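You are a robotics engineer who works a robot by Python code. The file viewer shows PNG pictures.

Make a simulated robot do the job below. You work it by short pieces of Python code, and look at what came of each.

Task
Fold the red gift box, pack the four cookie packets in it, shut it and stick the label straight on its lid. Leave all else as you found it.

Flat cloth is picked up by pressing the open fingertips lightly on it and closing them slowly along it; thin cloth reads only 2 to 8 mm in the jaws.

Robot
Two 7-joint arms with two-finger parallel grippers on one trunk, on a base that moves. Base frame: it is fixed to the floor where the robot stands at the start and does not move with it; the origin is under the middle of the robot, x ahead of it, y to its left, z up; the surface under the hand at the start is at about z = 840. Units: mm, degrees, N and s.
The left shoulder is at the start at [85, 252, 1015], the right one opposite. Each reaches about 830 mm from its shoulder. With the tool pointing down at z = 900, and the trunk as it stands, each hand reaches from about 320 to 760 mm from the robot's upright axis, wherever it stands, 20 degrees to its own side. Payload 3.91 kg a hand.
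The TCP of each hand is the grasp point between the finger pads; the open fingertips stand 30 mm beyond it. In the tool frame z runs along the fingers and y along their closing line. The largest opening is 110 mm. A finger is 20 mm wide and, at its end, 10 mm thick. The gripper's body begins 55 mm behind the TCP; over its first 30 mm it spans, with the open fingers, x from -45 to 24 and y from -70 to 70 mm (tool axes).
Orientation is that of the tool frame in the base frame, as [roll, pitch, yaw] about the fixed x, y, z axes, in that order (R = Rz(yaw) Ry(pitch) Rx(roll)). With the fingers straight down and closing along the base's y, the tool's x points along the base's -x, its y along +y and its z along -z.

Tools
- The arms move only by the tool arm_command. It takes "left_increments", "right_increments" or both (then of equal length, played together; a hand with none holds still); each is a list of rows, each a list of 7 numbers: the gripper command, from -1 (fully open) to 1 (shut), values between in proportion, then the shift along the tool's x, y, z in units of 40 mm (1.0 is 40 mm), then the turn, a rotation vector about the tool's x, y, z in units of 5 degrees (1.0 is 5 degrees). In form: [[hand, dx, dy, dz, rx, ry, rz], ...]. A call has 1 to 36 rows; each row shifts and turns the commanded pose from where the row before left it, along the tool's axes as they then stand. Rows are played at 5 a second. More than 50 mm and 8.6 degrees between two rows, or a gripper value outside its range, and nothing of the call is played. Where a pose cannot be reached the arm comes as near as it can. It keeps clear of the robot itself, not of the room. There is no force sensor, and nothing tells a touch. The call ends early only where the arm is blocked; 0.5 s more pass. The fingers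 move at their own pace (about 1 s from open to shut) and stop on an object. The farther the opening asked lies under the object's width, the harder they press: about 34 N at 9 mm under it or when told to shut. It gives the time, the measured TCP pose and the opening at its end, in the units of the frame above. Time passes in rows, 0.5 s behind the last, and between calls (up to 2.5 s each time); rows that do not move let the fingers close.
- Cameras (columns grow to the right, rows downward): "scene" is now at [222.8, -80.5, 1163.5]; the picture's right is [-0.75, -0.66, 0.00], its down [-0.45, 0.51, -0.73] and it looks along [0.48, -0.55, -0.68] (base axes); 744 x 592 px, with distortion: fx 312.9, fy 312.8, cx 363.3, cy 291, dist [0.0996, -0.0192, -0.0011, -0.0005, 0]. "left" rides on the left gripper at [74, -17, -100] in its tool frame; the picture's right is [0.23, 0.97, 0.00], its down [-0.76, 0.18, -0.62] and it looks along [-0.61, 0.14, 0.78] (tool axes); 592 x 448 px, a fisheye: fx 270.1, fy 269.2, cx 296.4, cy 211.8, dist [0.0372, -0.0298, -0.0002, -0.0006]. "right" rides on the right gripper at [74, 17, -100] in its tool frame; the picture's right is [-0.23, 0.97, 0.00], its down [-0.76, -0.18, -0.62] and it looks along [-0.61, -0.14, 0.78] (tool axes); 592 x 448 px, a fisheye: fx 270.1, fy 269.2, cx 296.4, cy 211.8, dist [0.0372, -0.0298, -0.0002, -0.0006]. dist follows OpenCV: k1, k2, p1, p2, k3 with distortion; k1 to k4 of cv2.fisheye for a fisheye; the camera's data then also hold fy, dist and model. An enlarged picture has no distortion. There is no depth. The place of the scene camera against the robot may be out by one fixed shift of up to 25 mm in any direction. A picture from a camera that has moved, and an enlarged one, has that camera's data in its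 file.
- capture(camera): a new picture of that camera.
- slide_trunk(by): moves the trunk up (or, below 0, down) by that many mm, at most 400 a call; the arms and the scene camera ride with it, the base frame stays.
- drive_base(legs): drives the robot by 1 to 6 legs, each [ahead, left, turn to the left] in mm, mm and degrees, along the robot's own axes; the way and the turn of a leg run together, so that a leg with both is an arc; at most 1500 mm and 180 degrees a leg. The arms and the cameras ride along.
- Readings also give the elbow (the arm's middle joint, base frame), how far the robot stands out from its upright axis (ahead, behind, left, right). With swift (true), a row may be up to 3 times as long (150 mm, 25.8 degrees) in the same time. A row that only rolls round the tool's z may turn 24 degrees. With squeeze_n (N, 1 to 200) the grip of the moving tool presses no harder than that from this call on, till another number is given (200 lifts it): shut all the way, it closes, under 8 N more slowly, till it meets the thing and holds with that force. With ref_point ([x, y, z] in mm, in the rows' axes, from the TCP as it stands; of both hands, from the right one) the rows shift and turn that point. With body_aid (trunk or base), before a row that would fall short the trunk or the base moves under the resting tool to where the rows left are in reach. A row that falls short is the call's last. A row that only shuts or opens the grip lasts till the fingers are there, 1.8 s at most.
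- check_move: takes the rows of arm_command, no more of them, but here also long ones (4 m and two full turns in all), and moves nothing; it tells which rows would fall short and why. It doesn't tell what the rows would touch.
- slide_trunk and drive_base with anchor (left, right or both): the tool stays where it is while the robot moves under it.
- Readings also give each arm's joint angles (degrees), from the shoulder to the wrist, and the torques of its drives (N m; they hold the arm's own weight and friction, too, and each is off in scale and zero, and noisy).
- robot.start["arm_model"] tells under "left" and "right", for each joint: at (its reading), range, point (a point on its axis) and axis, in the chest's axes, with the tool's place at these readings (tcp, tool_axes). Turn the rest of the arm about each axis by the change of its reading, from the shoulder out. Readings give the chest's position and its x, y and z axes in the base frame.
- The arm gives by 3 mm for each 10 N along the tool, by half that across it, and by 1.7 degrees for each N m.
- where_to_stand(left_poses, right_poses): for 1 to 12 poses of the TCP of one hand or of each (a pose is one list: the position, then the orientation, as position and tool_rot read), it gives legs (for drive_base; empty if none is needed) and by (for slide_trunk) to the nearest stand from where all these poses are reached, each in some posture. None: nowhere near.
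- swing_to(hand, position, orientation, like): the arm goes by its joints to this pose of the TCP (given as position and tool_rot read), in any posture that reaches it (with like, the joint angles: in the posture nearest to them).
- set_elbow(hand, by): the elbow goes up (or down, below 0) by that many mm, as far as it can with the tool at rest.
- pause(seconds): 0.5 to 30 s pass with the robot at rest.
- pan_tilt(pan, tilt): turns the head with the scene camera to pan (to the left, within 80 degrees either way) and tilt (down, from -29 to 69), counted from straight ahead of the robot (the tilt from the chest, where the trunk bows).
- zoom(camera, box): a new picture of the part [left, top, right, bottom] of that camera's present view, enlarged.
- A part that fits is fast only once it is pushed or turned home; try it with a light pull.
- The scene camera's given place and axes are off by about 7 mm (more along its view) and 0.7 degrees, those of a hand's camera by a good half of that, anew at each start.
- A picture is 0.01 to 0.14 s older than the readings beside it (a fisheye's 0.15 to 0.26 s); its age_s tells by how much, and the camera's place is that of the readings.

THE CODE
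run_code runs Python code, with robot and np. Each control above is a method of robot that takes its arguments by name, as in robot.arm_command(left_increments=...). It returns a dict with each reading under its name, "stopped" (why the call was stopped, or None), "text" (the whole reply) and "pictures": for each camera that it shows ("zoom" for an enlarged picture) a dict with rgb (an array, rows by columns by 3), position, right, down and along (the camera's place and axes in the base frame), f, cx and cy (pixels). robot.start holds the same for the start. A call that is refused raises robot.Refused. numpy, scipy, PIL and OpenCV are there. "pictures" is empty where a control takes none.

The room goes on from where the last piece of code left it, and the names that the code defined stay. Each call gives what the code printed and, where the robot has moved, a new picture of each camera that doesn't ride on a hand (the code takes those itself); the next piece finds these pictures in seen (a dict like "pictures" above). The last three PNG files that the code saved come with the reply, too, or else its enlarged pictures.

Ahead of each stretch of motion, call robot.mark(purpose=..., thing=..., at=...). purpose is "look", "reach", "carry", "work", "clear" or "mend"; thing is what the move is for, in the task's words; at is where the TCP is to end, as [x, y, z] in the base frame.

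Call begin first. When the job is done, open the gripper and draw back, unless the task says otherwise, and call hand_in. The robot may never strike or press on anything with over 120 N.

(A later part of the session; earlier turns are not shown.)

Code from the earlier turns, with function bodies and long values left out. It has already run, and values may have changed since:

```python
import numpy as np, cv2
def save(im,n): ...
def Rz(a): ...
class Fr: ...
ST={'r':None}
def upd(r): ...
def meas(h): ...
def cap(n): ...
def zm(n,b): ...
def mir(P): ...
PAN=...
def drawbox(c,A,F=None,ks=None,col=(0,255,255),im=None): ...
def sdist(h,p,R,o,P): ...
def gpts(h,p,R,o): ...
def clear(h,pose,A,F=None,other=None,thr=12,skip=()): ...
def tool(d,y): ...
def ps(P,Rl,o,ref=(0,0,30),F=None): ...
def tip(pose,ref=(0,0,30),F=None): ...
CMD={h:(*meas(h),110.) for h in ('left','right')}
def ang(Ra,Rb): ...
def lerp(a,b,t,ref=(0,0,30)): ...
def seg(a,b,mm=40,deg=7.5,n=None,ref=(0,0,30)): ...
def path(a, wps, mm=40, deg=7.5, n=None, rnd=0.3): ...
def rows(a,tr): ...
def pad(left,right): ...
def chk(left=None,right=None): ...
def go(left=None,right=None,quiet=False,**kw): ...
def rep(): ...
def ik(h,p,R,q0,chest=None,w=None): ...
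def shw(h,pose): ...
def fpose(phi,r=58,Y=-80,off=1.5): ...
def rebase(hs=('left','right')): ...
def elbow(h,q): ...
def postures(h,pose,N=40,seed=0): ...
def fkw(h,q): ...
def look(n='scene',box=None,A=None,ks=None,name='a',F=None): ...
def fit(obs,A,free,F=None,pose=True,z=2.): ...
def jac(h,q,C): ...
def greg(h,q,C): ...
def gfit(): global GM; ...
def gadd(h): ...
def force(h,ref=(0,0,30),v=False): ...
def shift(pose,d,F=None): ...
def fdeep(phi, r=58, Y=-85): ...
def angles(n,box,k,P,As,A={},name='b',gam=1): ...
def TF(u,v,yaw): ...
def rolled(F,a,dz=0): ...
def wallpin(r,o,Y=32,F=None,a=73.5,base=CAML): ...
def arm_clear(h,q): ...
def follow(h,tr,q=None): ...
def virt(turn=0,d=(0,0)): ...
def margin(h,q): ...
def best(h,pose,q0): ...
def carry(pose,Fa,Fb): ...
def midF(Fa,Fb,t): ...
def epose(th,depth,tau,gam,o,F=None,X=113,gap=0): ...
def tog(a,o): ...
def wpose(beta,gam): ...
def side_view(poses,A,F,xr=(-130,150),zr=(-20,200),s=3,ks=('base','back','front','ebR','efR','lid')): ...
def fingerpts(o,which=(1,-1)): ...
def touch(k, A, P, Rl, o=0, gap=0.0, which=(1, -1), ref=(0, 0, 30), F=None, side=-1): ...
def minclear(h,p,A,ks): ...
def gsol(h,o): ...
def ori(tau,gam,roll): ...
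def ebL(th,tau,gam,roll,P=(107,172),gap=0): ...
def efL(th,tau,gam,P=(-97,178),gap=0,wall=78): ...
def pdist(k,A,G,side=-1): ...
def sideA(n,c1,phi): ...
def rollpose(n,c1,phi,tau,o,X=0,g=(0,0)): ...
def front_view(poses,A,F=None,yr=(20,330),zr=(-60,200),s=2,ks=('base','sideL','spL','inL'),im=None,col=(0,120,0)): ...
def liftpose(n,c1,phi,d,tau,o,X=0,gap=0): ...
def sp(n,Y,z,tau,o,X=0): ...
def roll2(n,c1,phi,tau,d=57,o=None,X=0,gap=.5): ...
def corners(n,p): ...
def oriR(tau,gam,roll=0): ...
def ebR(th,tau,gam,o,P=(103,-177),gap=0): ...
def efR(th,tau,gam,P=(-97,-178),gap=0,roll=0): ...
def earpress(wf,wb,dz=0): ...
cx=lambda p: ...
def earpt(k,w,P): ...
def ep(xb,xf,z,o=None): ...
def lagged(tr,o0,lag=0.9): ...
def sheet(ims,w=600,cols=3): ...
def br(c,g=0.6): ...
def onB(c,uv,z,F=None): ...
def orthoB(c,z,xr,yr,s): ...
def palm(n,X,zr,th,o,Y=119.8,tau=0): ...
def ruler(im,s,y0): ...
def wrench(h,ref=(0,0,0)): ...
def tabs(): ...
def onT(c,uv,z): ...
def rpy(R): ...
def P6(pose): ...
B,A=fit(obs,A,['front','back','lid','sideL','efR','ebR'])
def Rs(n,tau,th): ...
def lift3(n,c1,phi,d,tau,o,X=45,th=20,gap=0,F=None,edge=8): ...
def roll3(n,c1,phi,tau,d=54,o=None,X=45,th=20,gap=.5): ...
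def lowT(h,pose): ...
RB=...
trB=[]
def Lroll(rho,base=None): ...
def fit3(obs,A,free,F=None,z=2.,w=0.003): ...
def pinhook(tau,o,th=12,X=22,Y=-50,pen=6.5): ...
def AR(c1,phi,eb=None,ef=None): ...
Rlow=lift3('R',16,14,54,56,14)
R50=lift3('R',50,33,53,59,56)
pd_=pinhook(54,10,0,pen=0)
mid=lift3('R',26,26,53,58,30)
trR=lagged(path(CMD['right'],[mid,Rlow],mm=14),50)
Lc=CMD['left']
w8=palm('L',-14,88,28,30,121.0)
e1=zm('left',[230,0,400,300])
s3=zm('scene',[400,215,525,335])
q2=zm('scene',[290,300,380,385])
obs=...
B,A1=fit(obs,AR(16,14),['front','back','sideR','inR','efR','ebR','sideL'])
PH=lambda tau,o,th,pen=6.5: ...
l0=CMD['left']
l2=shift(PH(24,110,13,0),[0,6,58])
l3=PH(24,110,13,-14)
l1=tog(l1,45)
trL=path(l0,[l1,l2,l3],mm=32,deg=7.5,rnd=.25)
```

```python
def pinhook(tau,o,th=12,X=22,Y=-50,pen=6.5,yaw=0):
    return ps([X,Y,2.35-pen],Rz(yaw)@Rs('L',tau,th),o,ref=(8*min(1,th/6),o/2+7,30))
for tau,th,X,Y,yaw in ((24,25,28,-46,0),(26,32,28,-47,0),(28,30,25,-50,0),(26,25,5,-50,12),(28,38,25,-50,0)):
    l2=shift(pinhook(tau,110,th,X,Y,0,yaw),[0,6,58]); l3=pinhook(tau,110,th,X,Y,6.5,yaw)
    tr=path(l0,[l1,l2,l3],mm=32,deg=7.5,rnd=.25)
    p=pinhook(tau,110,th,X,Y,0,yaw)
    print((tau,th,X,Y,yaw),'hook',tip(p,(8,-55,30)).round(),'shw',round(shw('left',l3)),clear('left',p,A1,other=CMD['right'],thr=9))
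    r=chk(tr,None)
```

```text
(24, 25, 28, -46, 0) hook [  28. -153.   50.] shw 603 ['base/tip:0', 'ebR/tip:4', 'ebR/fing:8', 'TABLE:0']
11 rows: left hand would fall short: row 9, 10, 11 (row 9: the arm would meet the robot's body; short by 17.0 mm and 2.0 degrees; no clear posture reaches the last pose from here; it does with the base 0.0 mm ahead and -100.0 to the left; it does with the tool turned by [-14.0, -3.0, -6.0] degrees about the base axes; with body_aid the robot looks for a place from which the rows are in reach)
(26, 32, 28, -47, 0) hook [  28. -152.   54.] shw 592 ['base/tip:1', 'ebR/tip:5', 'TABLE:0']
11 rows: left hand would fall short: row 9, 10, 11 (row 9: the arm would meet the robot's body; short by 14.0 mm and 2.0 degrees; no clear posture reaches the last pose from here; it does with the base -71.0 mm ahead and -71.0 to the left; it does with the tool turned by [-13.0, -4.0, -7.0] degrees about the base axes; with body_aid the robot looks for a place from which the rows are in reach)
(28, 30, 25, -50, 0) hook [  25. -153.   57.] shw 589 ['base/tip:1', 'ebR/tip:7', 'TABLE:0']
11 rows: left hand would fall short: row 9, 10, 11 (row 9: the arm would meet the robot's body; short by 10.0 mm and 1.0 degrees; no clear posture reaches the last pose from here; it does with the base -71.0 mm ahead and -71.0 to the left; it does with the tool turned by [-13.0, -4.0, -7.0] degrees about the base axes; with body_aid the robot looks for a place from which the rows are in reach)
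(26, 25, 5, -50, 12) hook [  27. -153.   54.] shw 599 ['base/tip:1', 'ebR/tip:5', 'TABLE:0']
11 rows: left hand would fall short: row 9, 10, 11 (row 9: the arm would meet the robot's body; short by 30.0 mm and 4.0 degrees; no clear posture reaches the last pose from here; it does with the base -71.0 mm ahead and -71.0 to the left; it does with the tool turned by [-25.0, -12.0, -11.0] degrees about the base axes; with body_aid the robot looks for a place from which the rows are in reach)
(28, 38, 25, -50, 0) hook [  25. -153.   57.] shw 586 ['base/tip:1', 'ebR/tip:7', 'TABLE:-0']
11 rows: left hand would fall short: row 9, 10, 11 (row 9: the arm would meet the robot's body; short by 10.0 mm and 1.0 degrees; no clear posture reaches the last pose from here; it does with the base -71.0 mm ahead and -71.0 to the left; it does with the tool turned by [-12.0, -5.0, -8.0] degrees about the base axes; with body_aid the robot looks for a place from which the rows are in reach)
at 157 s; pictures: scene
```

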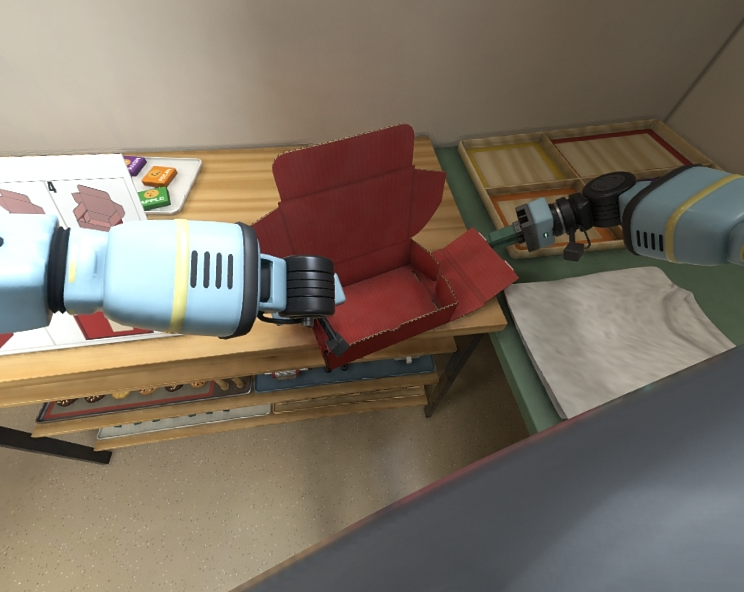

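```python
for tau,th,X,Y,yaw in ((28,30,42,-51,-10),(28,32,50,-53,-15),(29,35,56,-56,-20)):
    l2=shift(pinhook(tau,110,th,X,Y,0,yaw),[0,6,58]); l3=pinhook(tau,110,th,X,Y,7.5,yaw)
    tr=path(l0,[l1,l2,l3],mm=32,deg=7.5,rnd=.25)
    p=pinhook(tau,110,th,X,Y,0,yaw)
    print((tau,th,X,Y,yaw),'hook',tip(p,(8,-55,30)).round(),'shw',round(shw('left',l3)),clear('left',p,A1,other=CMD['right'],thr=9),follow('left',tr)[-1][0].round())
    r=chk(tr,None)
```

```text
(28, 30, 42, -51, -10) hook [  24. -153.   57.] shw 592 ['base/tip:0', 'ebR/tip:5', 'TABLE:0'] [  90.  -22. -114.   57. -126.   38.  -77.]
11 rows: left hand would fall short: row 11 (row 11: the arm would meet the robot's body; short by 29.0 mm and 0.0 degrees; the last pose is in reach with the trunk moved by -50.0 mm; with body_aid the robot looks for a place from which the rows are in reach)
(28, 32, 50, -53, -15) hook [  23. -153.   57.] shw 592 ['base/tip:1', 'ebR/tip:4', 'TABLE:0'] [  90.  -21. -114.   57. -126.   35.  -81.]
11 rows: left hand would fall short: row 11 (row 11: the arm would meet the robot's body; short by 16.0 mm and 0.0 degrees; the last pose is in reach with the trunk moved by -50.0 mm; with body_aid the robot looks for a place from which the rows are in reach)
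(29, 35, 56, -56, -20) hook [  21. -152.   59.] shw 589 ['base/tip:0', 'front/cam:4', 'back/tip:8', 'ebR/tip:4', 'TABLE:-0'] [  90.  -20. -115.   58. -129.   31.  -82.]
11 rows: every row is in reach
at 157 s; pictures: scene
```

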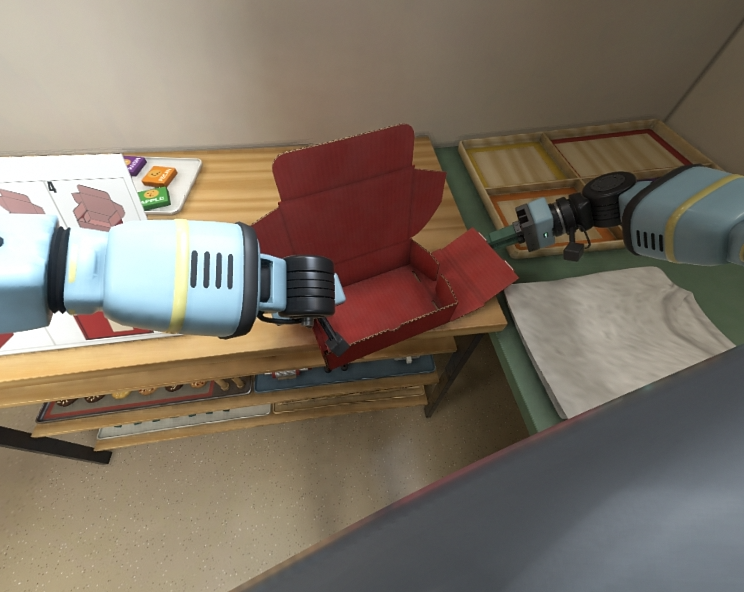

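```python
PH=lambda tau,o,th,pen=6.5: pinhook(tau,o,th,X=28,Y=-46,pen=pen)
r_keep=ST['r']
for turn in (0,-8,-12,-16):
    ST['r']=r_keep; ST['r']=virt(turn)
    qL=best('left',PH(24,110,18),np.array(r_keep['left_joint angles']))
    out=follow('right',[Rlow,R50]+trB[::3]+[palm('R',-14,62,30,10)],best('right',Rlow,np.array(r_keep['right_joint angles']))[0])
    print(turn,'L',follow('left',[CMD['left'],l1,PH(24,110,18)])[-1][0].round(),round(shw('left',PH(24,110,18))),'R shw',round(shw('right',Rlow)),[q.round().astype(int).tolist() for q,e in out][::2],max(e for q,e in out).round(1))
ST['r']=r_keep
```

```text
0 L [  78.  -23.  -90.   49. -128.   54.  -96.] 612 R shw 576 [[45, 63, -45, 63, 137, -67, -22], [48, 70, -50, 96, 123, -47, 5], [59, 63, -59, 109, 75, -56, 43], [62, 56, -66, 110, 51, -72, 53]] 0.0
-8 L [  93.  -16. -112.   59. -112.   46.  -78.] 587 R shw 599 [[62, 52, -60, 53, 135, -70, -23], [66, 59, -65, 88, 123, -51, 5], [75, 53, -76, 102, 79, -54, 40], [78, 46, -84, 103, 56, -67, 53]] 0.0
-12 L [  95.  -11. -113.   65. -114.   46.  -72.] 573 R shw 612 [[67, 45, -65, 46, 135, -73, -24], [71, 53, -70, 84, 123, -52, 3], [81, 48, -82, 97, 82, -52, 38], [84, 41, -90, 98, 59, -64, 52]] 0.0
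-16 L [  96.   -6. -114.   70. -117.   47.  -66.] 559 R shw 626 [[72, 37, -68, 37, 134, -76, -27], [75, 47, -74, 79, 124, -54, 2], [85, 42, -88, 93, 85, -51, 36], [88, 35, -96, 94, 62, -61, 51]] 0.0
at 157 s; pictures: none, as the robot has not moved
```

```python
robot.mark(purpose='mend',thing='red gift box: turn so the left hand reaches the back ear',at=PH(24,110,18)[0].round().tolist())
r=upd(robot.drive_base(legs=[[0,0,-10]],anchor='both')); print(r['stopped'],r['robot x, y, heading']); rep()
rebase()
s3=zm('scene',[345,215,470,335]); save(drawbox(s3,A1,B,['base','front','back','sideR','inR','efR','ebR']),'a')
```

```text
None [-52.0, -204.7, -10.1]
left tip [ 46.77 119.75  22.86] err [ 0.52 -1.44 -1.31] rot err 0.2 open 30.6 q [106.0, 7.0, -124.0, 98.0, -123.0, 66.0, -63.0] elbow [-205.  320.  389.]
right tip [  39.5  -254.51   35.26] err [-0.97  2.39  0.84] rot err 0.3 open 14.4 q [67.0, 50.0, -67.0, 52.0, 138.0, -70.0, -24.0] elbow [-275. -441.  258.]
at 159 s; pictures: scene, a.png
```

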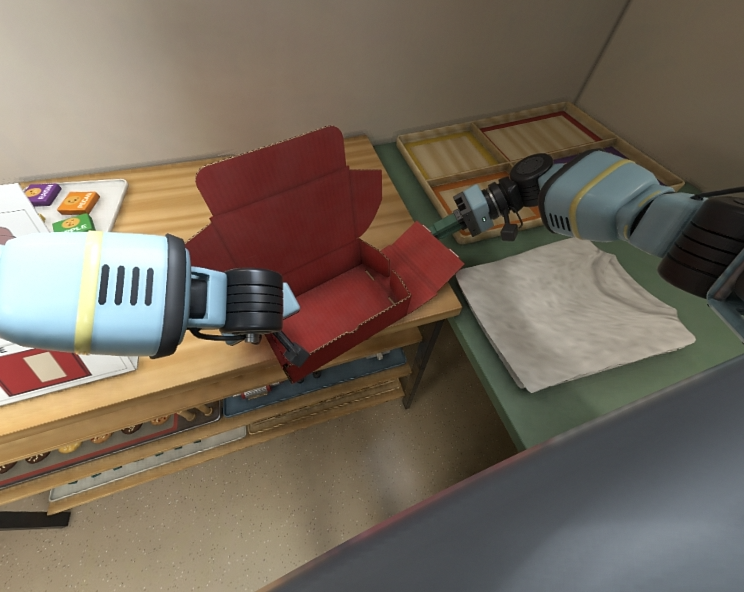

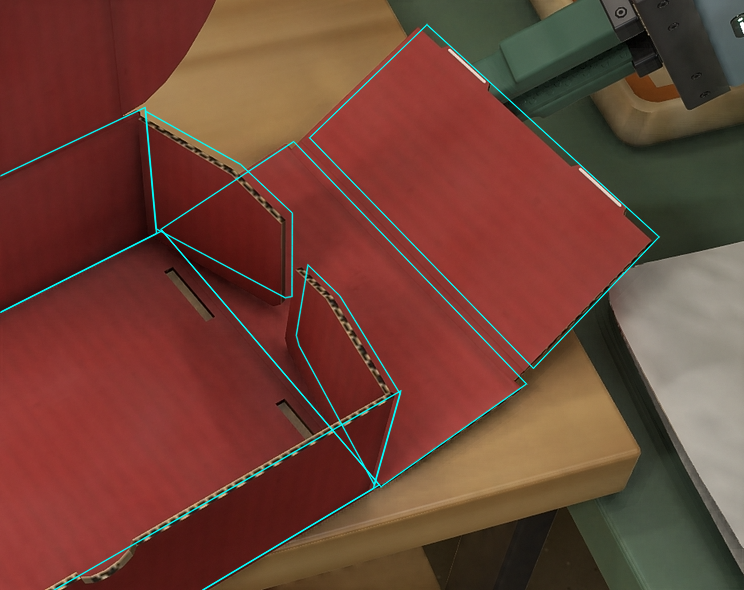

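```python
save(br(s3,.65),'a'); q2=zm('scene',[255,315,345,395]); save(br(q2,.65),'b'); e1=look('left',[230,0,400,300],A1,['base','sideL','spL','inL'],name='c')
```

```text
at 159 s; pictures: a.png, b.png, c.png
```

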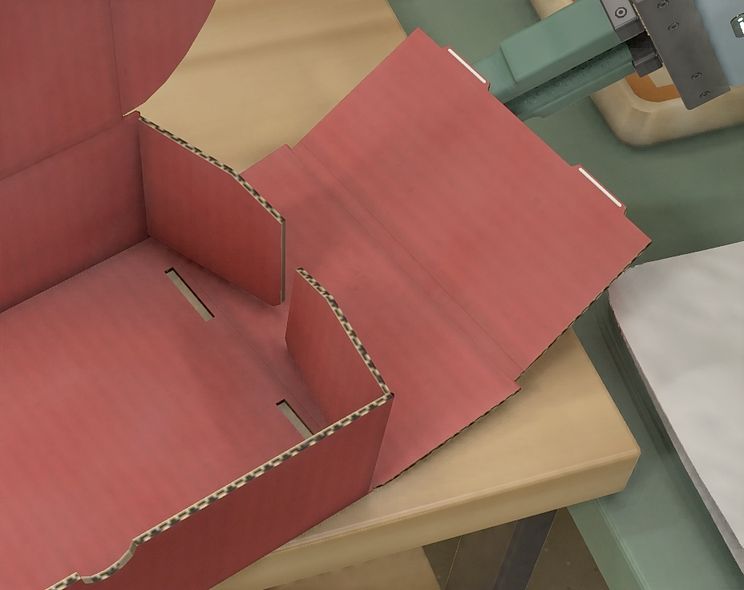

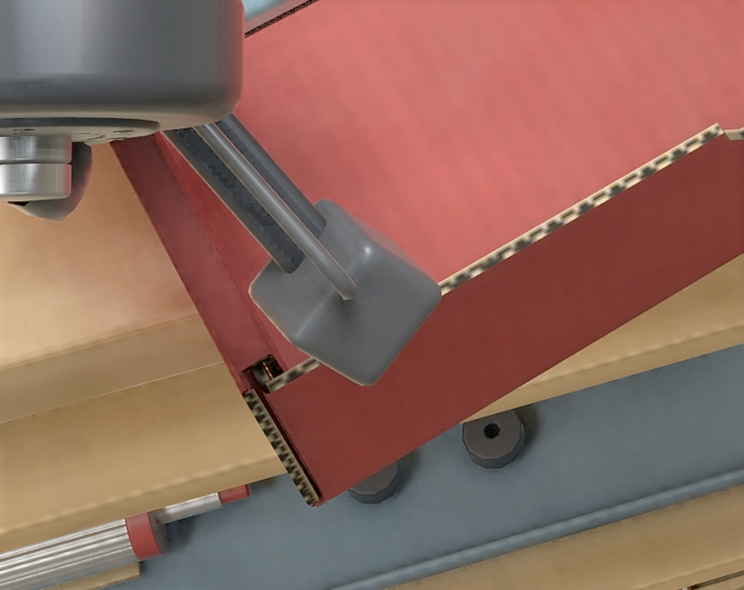

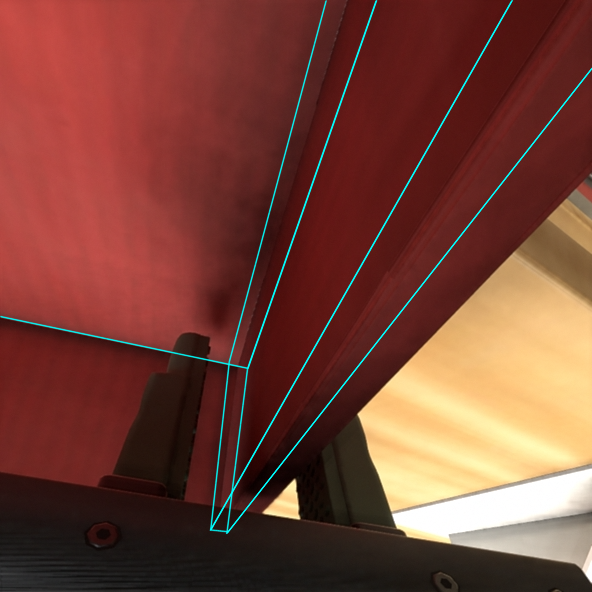

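```python
obs=[(s3,'base',(58,-114.5),[164,273]),(s3,'base',(26,-114.5),[207,321]),(s3,'base',(26,-119.5),[215,316]),(s3,'base',(-26,-114.5),[275,404]),(s3,'base',(-26,-119.5),[284,399]),
 (s3,'sideR',(-80,-196.5),[520,388]),(s3,'sideR',(80,-196.5),[286,145]),(s3,'inR',(-73,-274),[652,241]),(s3,'inR',(73,-274),[418,28]),(s3,'front',(-152,-120),[390,396],1),
 (s3,'back',(152,-120),[138,112],1),(s3,'efR',(-134,-194.5),[299,269],1),(s3,'ebR',(134,-194.5),[283,220],1),(s3,'ebR',(85,-194.5),[282,302],1),(s3,'base',(79,-123),[149,236]),
 (q2,'front',(-152,120),[270,387],1),(q2,'sideL',(-80,123),[313,502],1),(q2,'sideL',(-80,196.5),[249,394],1)]
Bo=B; B,A1=fit(obs,A1,['front','back','sideR','inR','efR','ebR','sideL']); print(Bo.l(B.o),B.a-Bo.a)
PH=lambda tau,o,th,pen=6.5: pinhook(tau,o,th,X=28,Y=-47,pen=pen)
l0=CMD['left']; l1=tog(shift(l0,[-14,0,78]),45); l2=shift(PH(24,110,16,0),[0,6,58]); l3=PH(24,110,16,-10)
trL=path(l0,[l1,l2,l3],mm=32,deg=7.5,rnd=.25)
for p in trL+[PH(24,110,16,0)]: print(tip(p).round(),round(p[2]),clear('left',p,A1,other=CMD['right'],thr=9))
r=chk(trL+[PH(24,110,16),PH(25,92,15),PH(38,92,10),PH(47,92,6),PH(54,2,0)],None)
```

```text
fit: T pos [-73.24 -25.27   0.  ] yaw 16.5 {'front': 87.7, 'efL': 90.0, 'efR': 78.7, 'ebR': 72.7, 'back': 84.6, 'lid': 0.8, 'tuck': 0.0, 'ebL': 90.0, 'sideL': 89.8, 'spL': 88.0, 'inL': 90.0, 'sideR': 10.9, 'spR': 5.6, 'inR': 18.5} rms 0.47 max 2.3
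[-0.34  4.19  0.  ] 0.09544276907828753
[ 42. 115.  53.] 36 []
[ 36. 115.  84.] 42 []
[34. 88. 98.] 53 []
[34. 55. 97.] 63 []
[34. 23. 95.] 73 []
[ 35. -10.  93.] 84 []
[ 35. -43.  91.] 94 []
[ 35. -76.  87.] 103 []
[ 36. -99.  70.] 110 []
[  36. -103.   40.] 110 []
[  36. -103.   30.] 110 ['base/tip:1', 'ebR/tip:6', 'ebR/fing:9', 'TABLE:1']
15 rows: every row is in reach
at 159 s; pictures: scene
```

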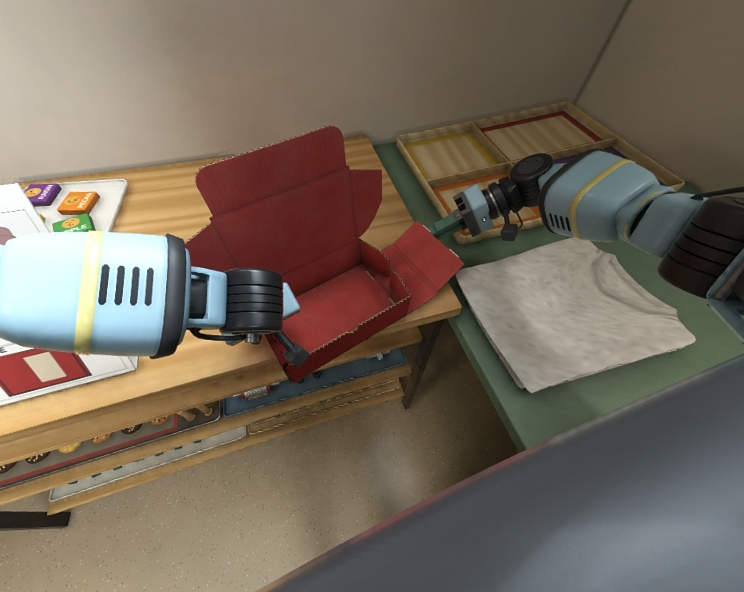

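```python
B=Fr(B.w([0,-1.5,0]),B.a)
PH=lambda tau,o,th,pen=6.5: pinhook(tau,o,th,X=28,Y=-48,pen=pen)
l0=CMD['left']; l1=tog(shift(l0,[-14,0,86]),45); l2=shift(PH(24,110,16,0),[0,4,62]); l3=PH(24,110,16,-10)
trL=path(l0,[l1,l2,l3],mm=32,deg=7.5,rnd=.25)+[PH(24,110,16,0),PH(24,110,16)]
robot.mark(purpose='mend',thing='red gift box: hold the back ear in',at=PH(24,110,16)[0].round().tolist())
go(trL,[CMD['right']])
print('pin',tip(meas('left'),(8,62,30)),'hook',tip(meas('left'),(8,-55,30)),force('left',(8,62,30)))
s3=zm('scene',[330,205,470,335]); save(br(s3,.65),'a'); c=cap('left'); save(br(c,.6),'b')
```

```text
left tip [  34.5  -103.41   27.5 ] err [-1.27  0.15  4.47] rot err 0.6 open 108.7 q [93.0, -12.0, -109.0, 61.0, -112.0, 48.0, -79.0] elbow [-218.  208.  324.]
right tip [  37.3  -257.61   36.16] err [-2.11 -0.35  0.9 ] rot err 0.0 open 14.4 q [67.0, 50.0, -67.0, 52.0, 138.0, -70.0, -24.0] elbow [-279. -444.  260.]
pin [ 27.11 -47.42   0.69] hook [  26.56 -154.69   47.4 ] [  1.8    0.66 -19.59]
at 163 s; pictures: scene, a.png, b.png
```

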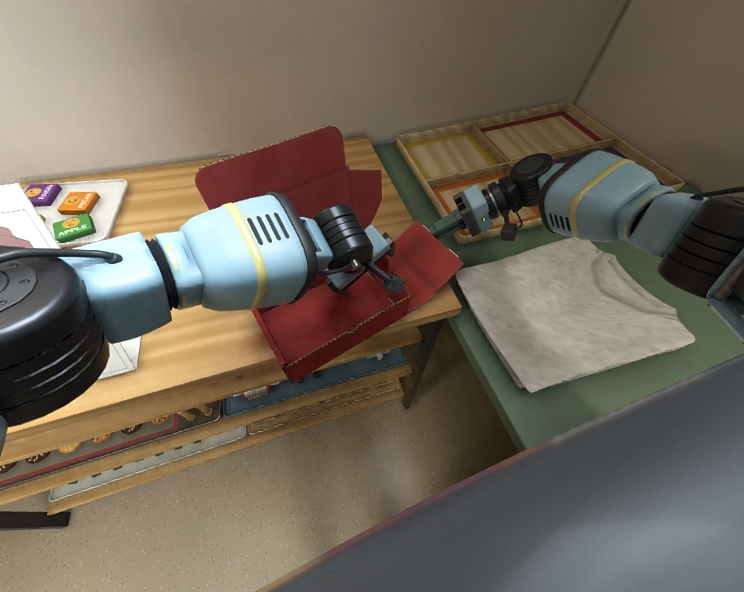

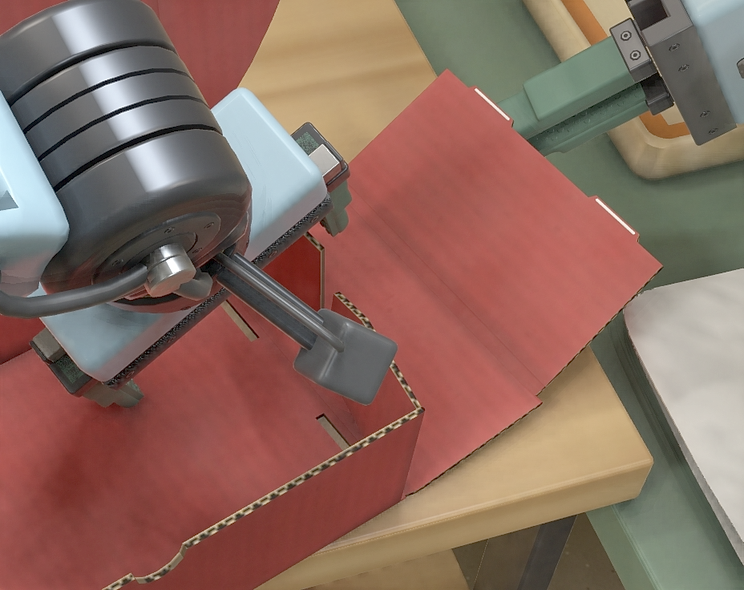

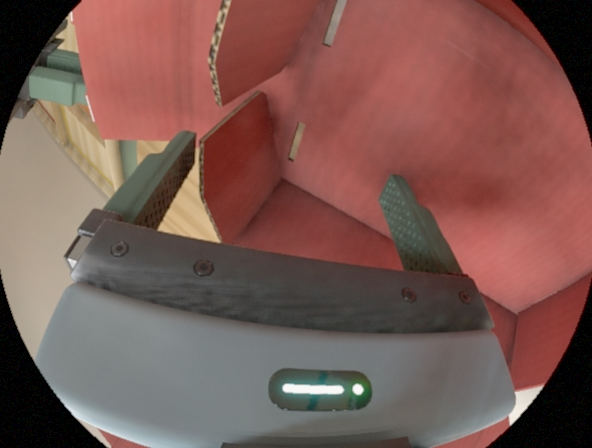

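```python
trL=lagged([PH(24.3,103,16),PH(24.7,97,16),PH(25,91,16)],110)
XR=40
RA2=[(16,25,54,57,20),(23,27,54,58,28),(31,29,53,59,37),(39,31,53,59,46),(46,33,53,59,53),(52,35,53,59,59)]
trR=[CMD['right']]*3+lagged([lift3('R',*a,X=XR) for a in RA2],14)
for a in RA2: print(a,clear('right',lift3('R',*a,X=XR),AR(a[0],a[1]),other=PH(25,91,16,0),thr=8))
robot.mark(purpose='work',thing='red gift box: fold right side up',at=trR[-1][0].round().tolist())
go(trL,trR)
print(force('left',(8,62,30)),force('right'))
s3=zm('scene',[330,205,470,335]); save(br(s3,.65),'a'); c=cap('left'); save(br(c,.6),'b'); save(drawbox(s3,AR(52,35),B,['base','front','sideR','inR','efR']),'c')
```

```text
(16, 25, 54, 57, 20) ['inR/tip:1', 'inR/fing:5']
(23, 27, 54, 58, 28) ['inR/tip:2', 'inR/fing:7']
(31, 29, 53, 59, 37) ['inR/tip:1']
(39, 31, 53, 59, 46) ['inR/tip:1']
(46, 33, 53, 59, 53) ['inR/tip:2']
(52, 35, 53, 59, 59) ['inR/tip:2']
left tip [ 34.81 -96.42  25.98] err [-0.98 -1.81  5.93] rot err 0.6 open 90.3 q [93.0, -10.0, -109.0, 65.0, -114.0, 46.0, -77.0] elbow [-215.  220.  323.]
right tip [  38.81 -197.47   85.16] err [-1.06 -0.71 -0.39] rot err 0.3 open 59.0 q [66.0, 55.0, -66.0, 70.0, 137.0, -62.0, -12.0] elbow [-292. -462.  275.]
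[  1.91  -0.47 -16.26] [-1.01  1.92  0.03]
at 166 s; pictures: scene, a.png, b.png, c.png
```

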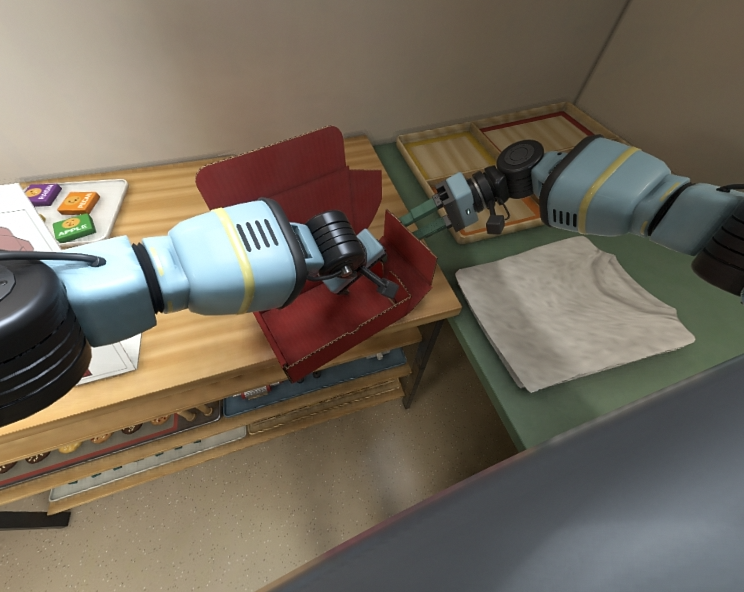

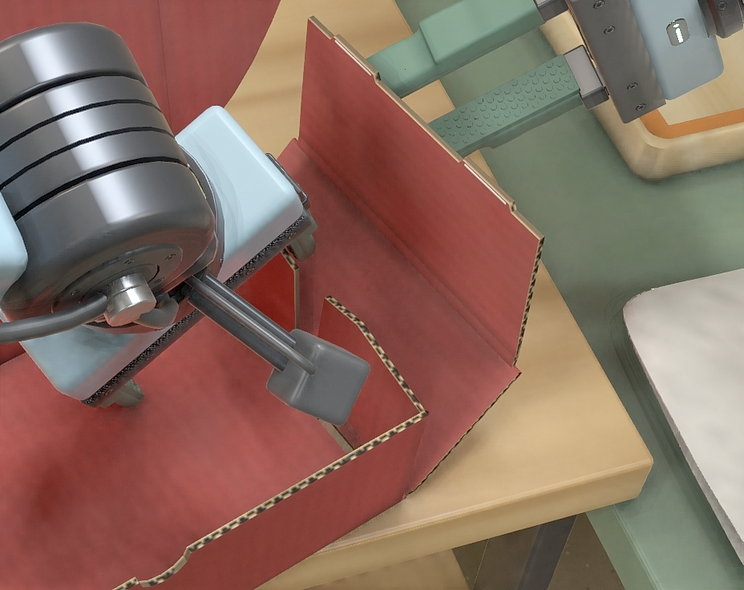

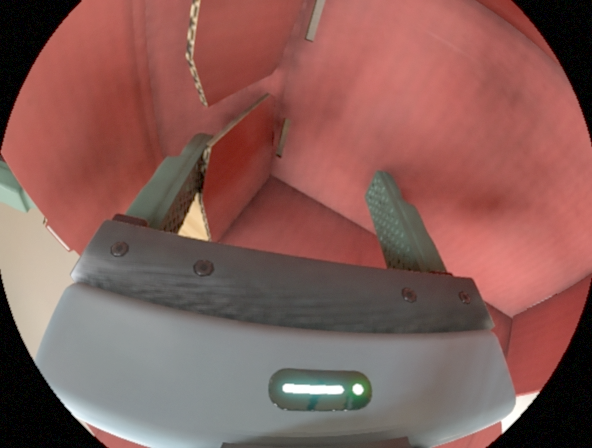

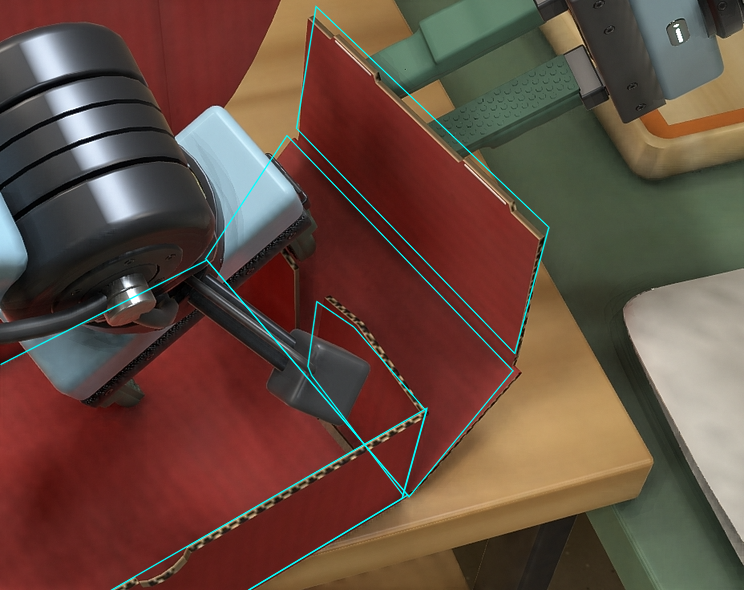

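```python
LP=[(31,92,13),(37,93,10),(43,94,7),(47,92,5),(49,81,4),(50,70,3),(51,59,2),(52,48,1),(53,37,0),(53.5,26,0),(54,16,0),(54,8,0),(54,2,0)]
trL=lagged([PH(*a) for a in LP],91)
RA3=[(52,35,53,59,59)]*4+[(56,38,53,58,62),(60,40,53,57.5,65),(64,42,53,57,68),(68,43,53,56,71),(72,44,53,55,73),(76,45,53,54,75),(80,46,53,53,77)]
trR0=[lift3('R',*a,X=XR) for a in RA3]+[roll3('R',83,47,53,o=77,X=XR),roll3('R',86,48,52,o=77,X=XR)]
trR=lagged(trR0,59)
ang_=[(a[0],a[1]) for a in RA3]+[(83,47),(86,48)]
for a,b,(c1,phi) in zip(LP,trR0,ang_): print(a,c1,clear('left',PH(*a,pen=0),AR(c1,phi),other=b,thr=9),clear('right',b,AR(c1,phi),thr=6))
r=chk(trL,trR)
```

```text
(31, 92, 13) 52 ['base/tip:1', 'ebR/tip:-1', 'ebR/fing:7', 'TABLE:0'] ['inR/tip:2']
(37, 93, 10) 52 ['base/tip:1', 'ebR/tip:-1', 'TABLE:0'] ['inR/tip:2']
(43, 94, 7) 52 ['base/tip:1', 'ebR/tip:-0', 'TABLE:0'] ['inR/tip:2']
(47, 92, 5) 52 ['base/tip:1', 'ebR/tip:6', 'TABLE:-0'] ['inR/tip:2']
(49, 81, 4) 56 ['base/tip:1', 'TABLE:-0'] ['inR/tip:2']
(50, 70, 3) 60 ['base/tip:1', 'TABLE:-0'] ['inR/tip:2']
(51, 59, 2) 64 ['base/tip:1', 'TABLE:-0'] ['inR/tip:2']
(52, 48, 1) 68 ['base/tip:1', 'TABLE:-0'] ['inR/tip:2']
(53, 37, 0) 72 ['base/tip:1', 'TABLE:-0'] ['inR/tip:2']
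(53.5, 26, 0) 76 ['base/tip:1', 'TABLE:-0'] ['inR/tip:2']
(54, 16, 0) 80 ['base/tip:1', 'TABLE:-0'] ['inR/tip:2']
(54, 8, 0) 83 ['base/tip:1', 'spL/wrist:7', 'inL/wrist:7', 'TABLE:-0'] ['inR/tip:2']
(54, 2, 0) 86 ['base/tip:1', 'ebL/wrist:7', 'sideL/wrist:8', 'spL/wrist:4', 'inL/wrist:4', 'TABLE:-0'] ['inR/tip:2']
14 rows: every row is in reach
at 166 s; pictures: scene
```

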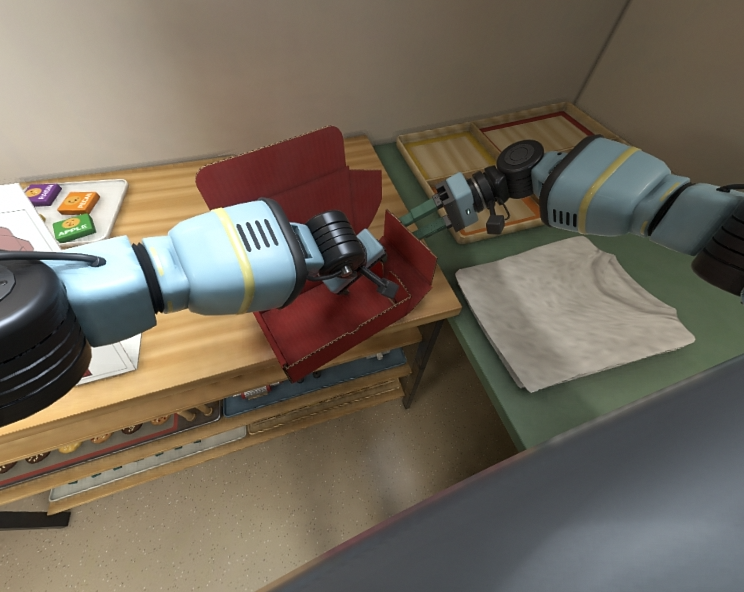

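```python
LP=[(31,92,13),(37,93,10),(43,94,7),(47,92,5),(49,81,4),(50,70,3),(50,59,2),(50,48,1),(50,37,0),(50,26,0),(50,16,0),(50,8,0),(50,2,0)]
trL=lagged([PH(*a) for a in LP],91)
go(trL,trR)
print(force('left',(0,8,30)),force('right'),'pin',tip(meas('left'),(0,8,30)))
s3=zm('scene',[330,195,470,335]); save(drawbox(s3,AR(86,48),B,['base','front','sideR','inR','efR']),'a'); c=cap('left'); save(br(c,.6),'b'); c=cap('right'); save(br(c,.6),'c')
```

```text
left tip [ 31.15 -54.55   9.18] err [ 2.88 -1.11  6.84] rot err 1.0 open 0.0 q [81.0, 10.0, -100.0, 72.0, -87.0, 22.0, -117.0] elbow [-236.  333.  257.]
right tip [  38.62 -114.77   90.91] err [-1.33  0.59 -1.49] rot err 0.4 open 77.0 q [71.0, 56.0, -73.0, 88.0, 124.0, -47.0, 4.0] elbow [-287. -464.  280.]
[ -2.15  -1.86 -12.53] [-0.29  0.69  1.02] pin [ 31.16 -49.5    2.97]
at 169 s; pictures: scene, a.png, b.png, c.png
```

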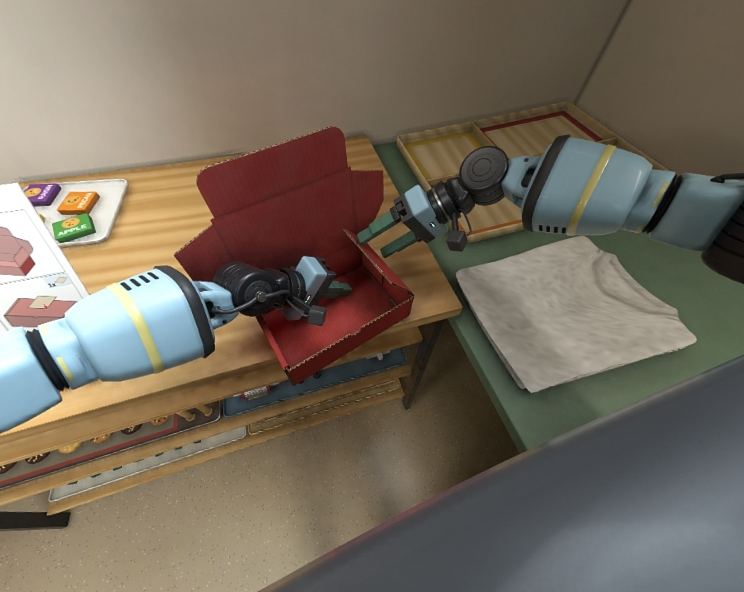

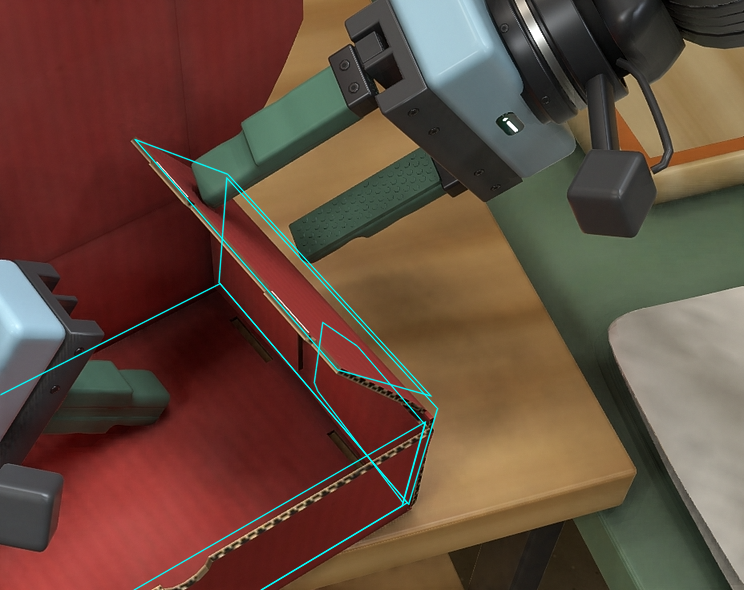

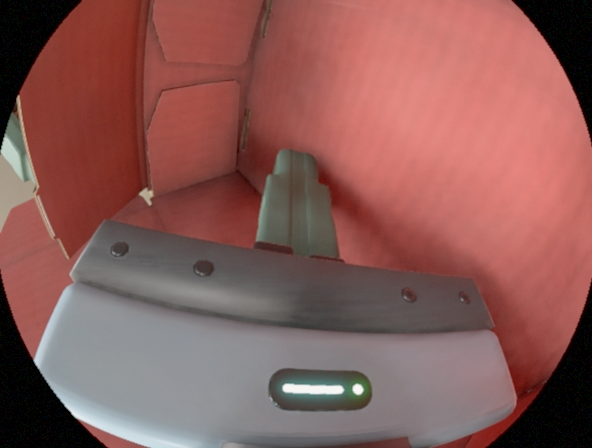

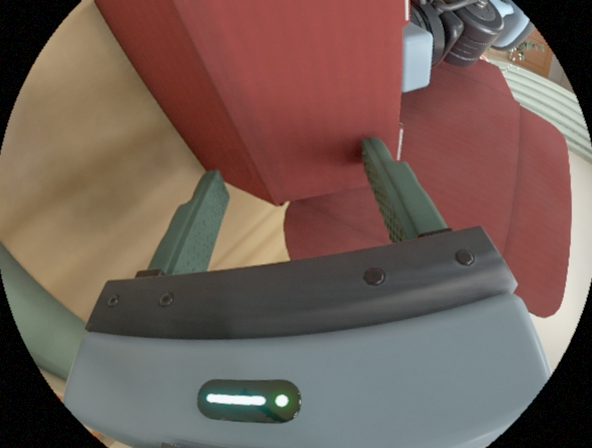

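```python
s3=zm('scene',[335,215,435,335]); save(br(s3,.55),'a'); e1=zm('left',[100,0,320,230]); save(br(e1,.6),'b'); q2=zm('scene',[255,315,345,395]); save(br(q2,.65),'c')
```

```text
at 169 s; pictures: a.png, b.png, c.png
```

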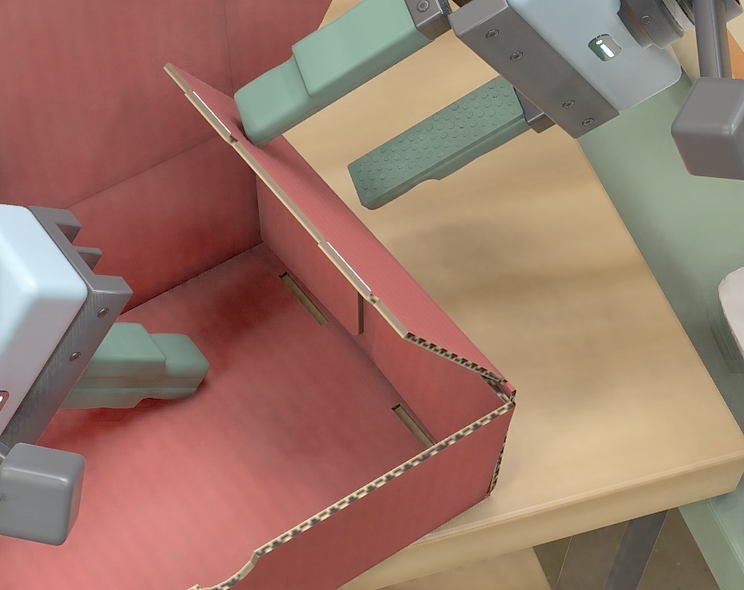

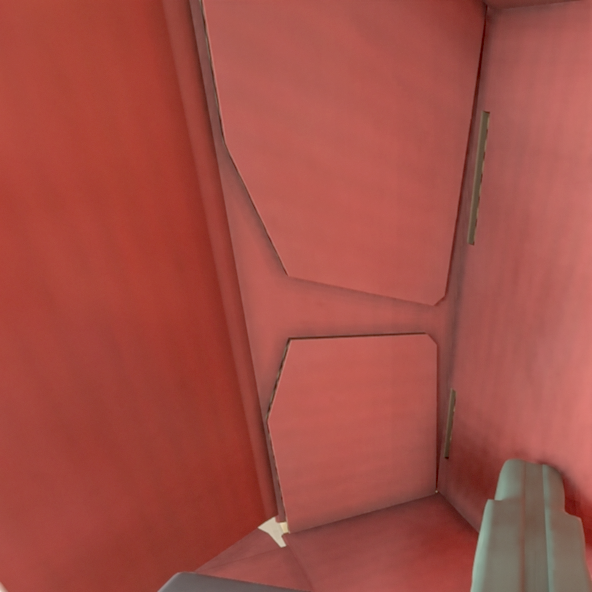

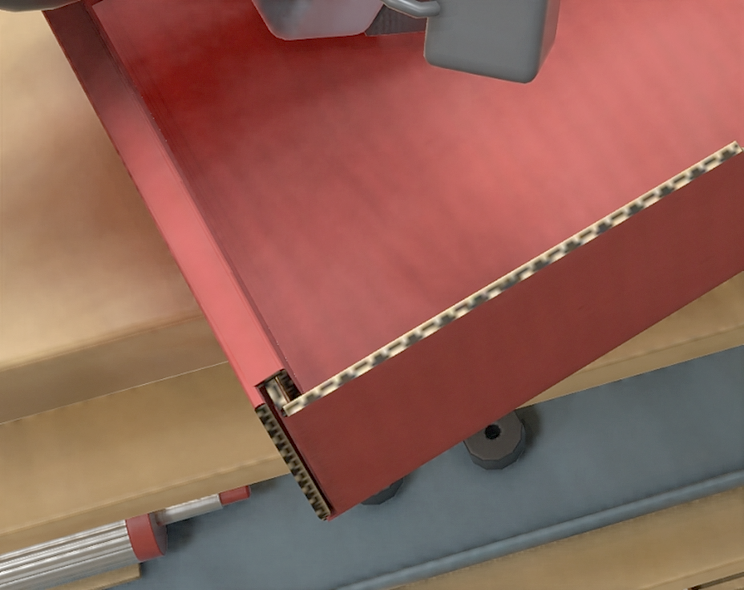

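```python
obs=[(s3,'base',(58,-114.5),[279,277]),(s3,'base',(26,-114.5),[320,326]),(s3,'base',(26,-119.5),[329,321]),(s3,'base',(-26,-114.5),[390,408]),(s3,'base',(-26,-119.5),[398,403]),
 (s3,'sideR',(-80,-123),[492,493],1),(s3,'inR',(-73,-274),[407,336],1),(s3,'inR',(73,-274),[166,65],1),(s3,'front',(-152,-120),[511,404],1),(s3,'base',(79,-121),[262,241]),
 (q2,'front',(-152,120),[285,411],1),(q2,'sideL',(-80,123),[326,516],1),(q2,'sideL',(-80,196.5),[261,409],1),
 (e1,'base',(-58,-114.5),[490,112]),(e1,'base',(-26,-114.5),[474,245]),(e1,'base',(26,-114.5),[457,391]),(e1,'base',(58,-114.5),[449,459]),(e1,'efR',(-134,-194.5),[288,275]),(e1,'ebR',(134,-194.5),[290,339]),(e1,'ebR',(146.5,-169),[268,418]),(e1,'efR',(-146.5,-169),[225,148])]
Bo=B; B,A1=fit(obs,AR(88,48),['front','back','sideR','inR','efR','ebR','sideL']); print(Bo.l(B.o),B.a-Bo.a)
A.update(front=A1['front'],back=A1['back'])
print('R',tip(meas('right')),'L pin',tip(meas('left'),(0,8,30)))
RB2=[(90,50,51),(90,59,45),(90,69,38.5),(90,79,32),(90,90,25),(90,101,19),(90,112,14),(90,123,10),(90,134,7),(90,144,4.5),(90,153,2.5),(90,161,1)]
ths=[20]*8+[21,22,23.5,25]; Xs=[40]*8+[41,42,43,44]
trB=[roll3('R',c1,phi,tau,X=X,th=th,gap=0) for (c1,phi,tau),th,X in zip(RB2,ths,Xs)]
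for (c1,phi,tau),p in zip(RB2,trB): print(phi,tip(p).round(),round(p[2]),'rail',tip(p,(22,0,-55)).round(),clear('right',p,sideA('R',c1,phi),thr=3,other=(*meas('left'),0)), clear('left',(*meas('left'),0),sideA('R',c1,phi),thr=12,skip=[k for k in PAN if k!='inR']))
r=chk([CMD['left']],trB+[palm('R',-14,77,29,10.8,121,tau=-2),palm('R',-14,61,30,10.8,121,tau=-2.5)])
```

```text
fit: T pos [-76.77 -26.46   0.  ] yaw 16.9 {'front': 86.7, 'efL': 90.0, 'efR': 89.2, 'ebR': 90.0, 'back': 85.7, 'lid': 0.8, 'tuck': 0.0, 'ebL': 90.0, 'sideL': 89.8, 'spL': 88.0, 'inL': 90.0, 'sideR': 89.4, 'spR': 19.2, 'inR': 20.9} rms 0.54 max 1.7
[-3.72  1.37  0.  ] 0.3436431785485159
R [  41.64 -116.39   90.91] L pin [ 34.58 -51.07   2.97]
50 [  40. -104.   91.] 72 rail [ -10. -161.  136.] ['sideR/tip:2', 'inR/tip:2'] ['TABLE:1']
59 [  40. -101.   87.] 72 rail [ -10. -153.  138.] ['sideR/tip:2', 'inR/tip:2'] ['TABLE:1']
69 [ 40. -99.  81.] 72 rail [ -10. -144.  138.] ['sideR/tip:2', 'inR/tip:2', 'HAND/f+:33'] ['TABLE:1']
79 [ 40. -96.  76.] 70 rail [ -10. -135.  137.] ['sideR/tip:2', 'inR/tip:2', 'HAND/f+:32'] ['TABLE:1']
90 [ 40. -95.  69.] 68 rail [ -10. -126.  135.] ['sideR/tip:2', 'inR/tip:2', 'HAND/F+:32'] ['TABLE:1']
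101 [ 40. -95.  62.] 65 rail [ -10. -118.  130.] ['sideR/tip:2', 'inR/tip:2', 'HAND/F+:30'] ['TABLE:1']
112 [ 40. -96.  54.] 61 rail [ -10. -113.  125.] ['sideR/tip:2', 'inR/tip:2', 'HAND/f+:25'] ['TABLE:1']
123 [ 40. -97.  47.] 56 rail [ -10. -110.  118.] ['sideR/tip:2', 'inR/tip:2', 'HAND/f+:18'] ['TABLE:1']
134 [  41. -100.   39.] 50 rail [ -10. -109.  110.] ['sideR/tip:2', 'inR/tip:2', 'HAND/f+:20'] ['inR/tip:11', 'TABLE:1']
144 [  42. -104.   33.] 42 rail [ -10. -109.  103.] ['sideR/tip:2', 'inR/tip:2', 'HAND/f+:18'] ['TABLE:1']
153 [  43. -107.   29.] 35 rail [ -11. -110.   98.] ['sideR/tip:1', 'sideR/fing:3', 'inR/tip:2', 'HAND/f+:19'] ['TABLE:1']
161 [  44. -110.   25.] 28 rail [ -12. -112.   93.] ['sideR/tip:1', 'sideR/fing:2', 'spR/fing:2', 'inR/tip:2', 'HAND/f+:24'] ['TABLE:1']
14 rows: every row is in reach
at 169 s; pictures: scene
```

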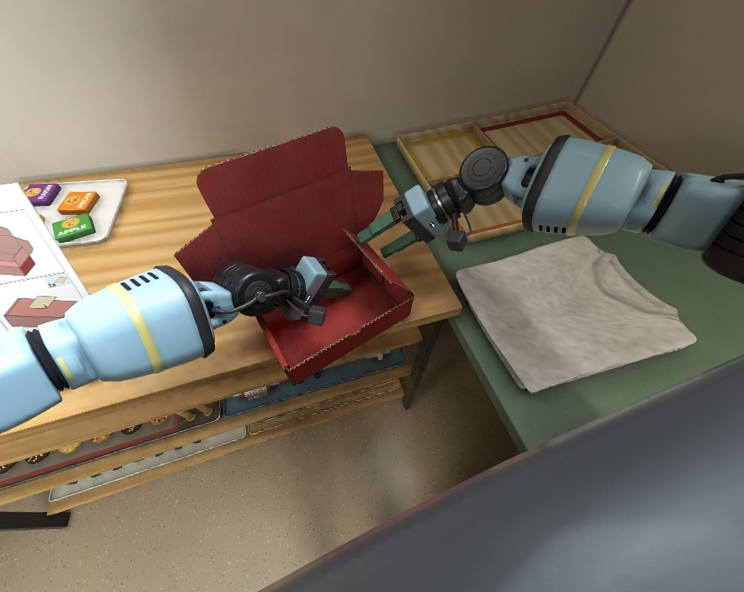

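```python
robot.mark(purpose='work',thing='red gift box: roll right inner panel in',at=trB[-1][0].round().tolist())
go([CMD['left']],lagged(trB[:8],77))
print(force('left',(0,8,30)),force('right'))
s3=zm('scene',[325,215,435,335]); save(drawbox(s3,sideA('R',90,123),B,['base','front','sideR','inR']),'a'); c=cap('left'); save(br(c,.6),'b'); c=cap('right'); save(drawbox(c,sideA('R',90,123),B,['base','front','sideR','inR']),'c')
```

```text
left tip [ 34.17 -55.98   9.14] err [ 2.57 -1.01  6.84] rot err 0.9 open 0.0 q [80.0, 10.0, -100.0, 72.0, -86.0, 22.0, -118.0] elbow [-235.  333.  255.]
right tip [ 38.31 -98.38  45.44] err [-1.74 -0.83 -1.13] rot err 0.2 open 56.3 q [90.0, 46.0, -97.0, 103.0, 67.0, -56.0, 53.0] elbow [-228. -416.  330.]
[ -0.91  -3.26 -13.85] [-3.09 -0.33  1.34]
at 172 s; pictures: scene, a.png, b.png, c.png
```

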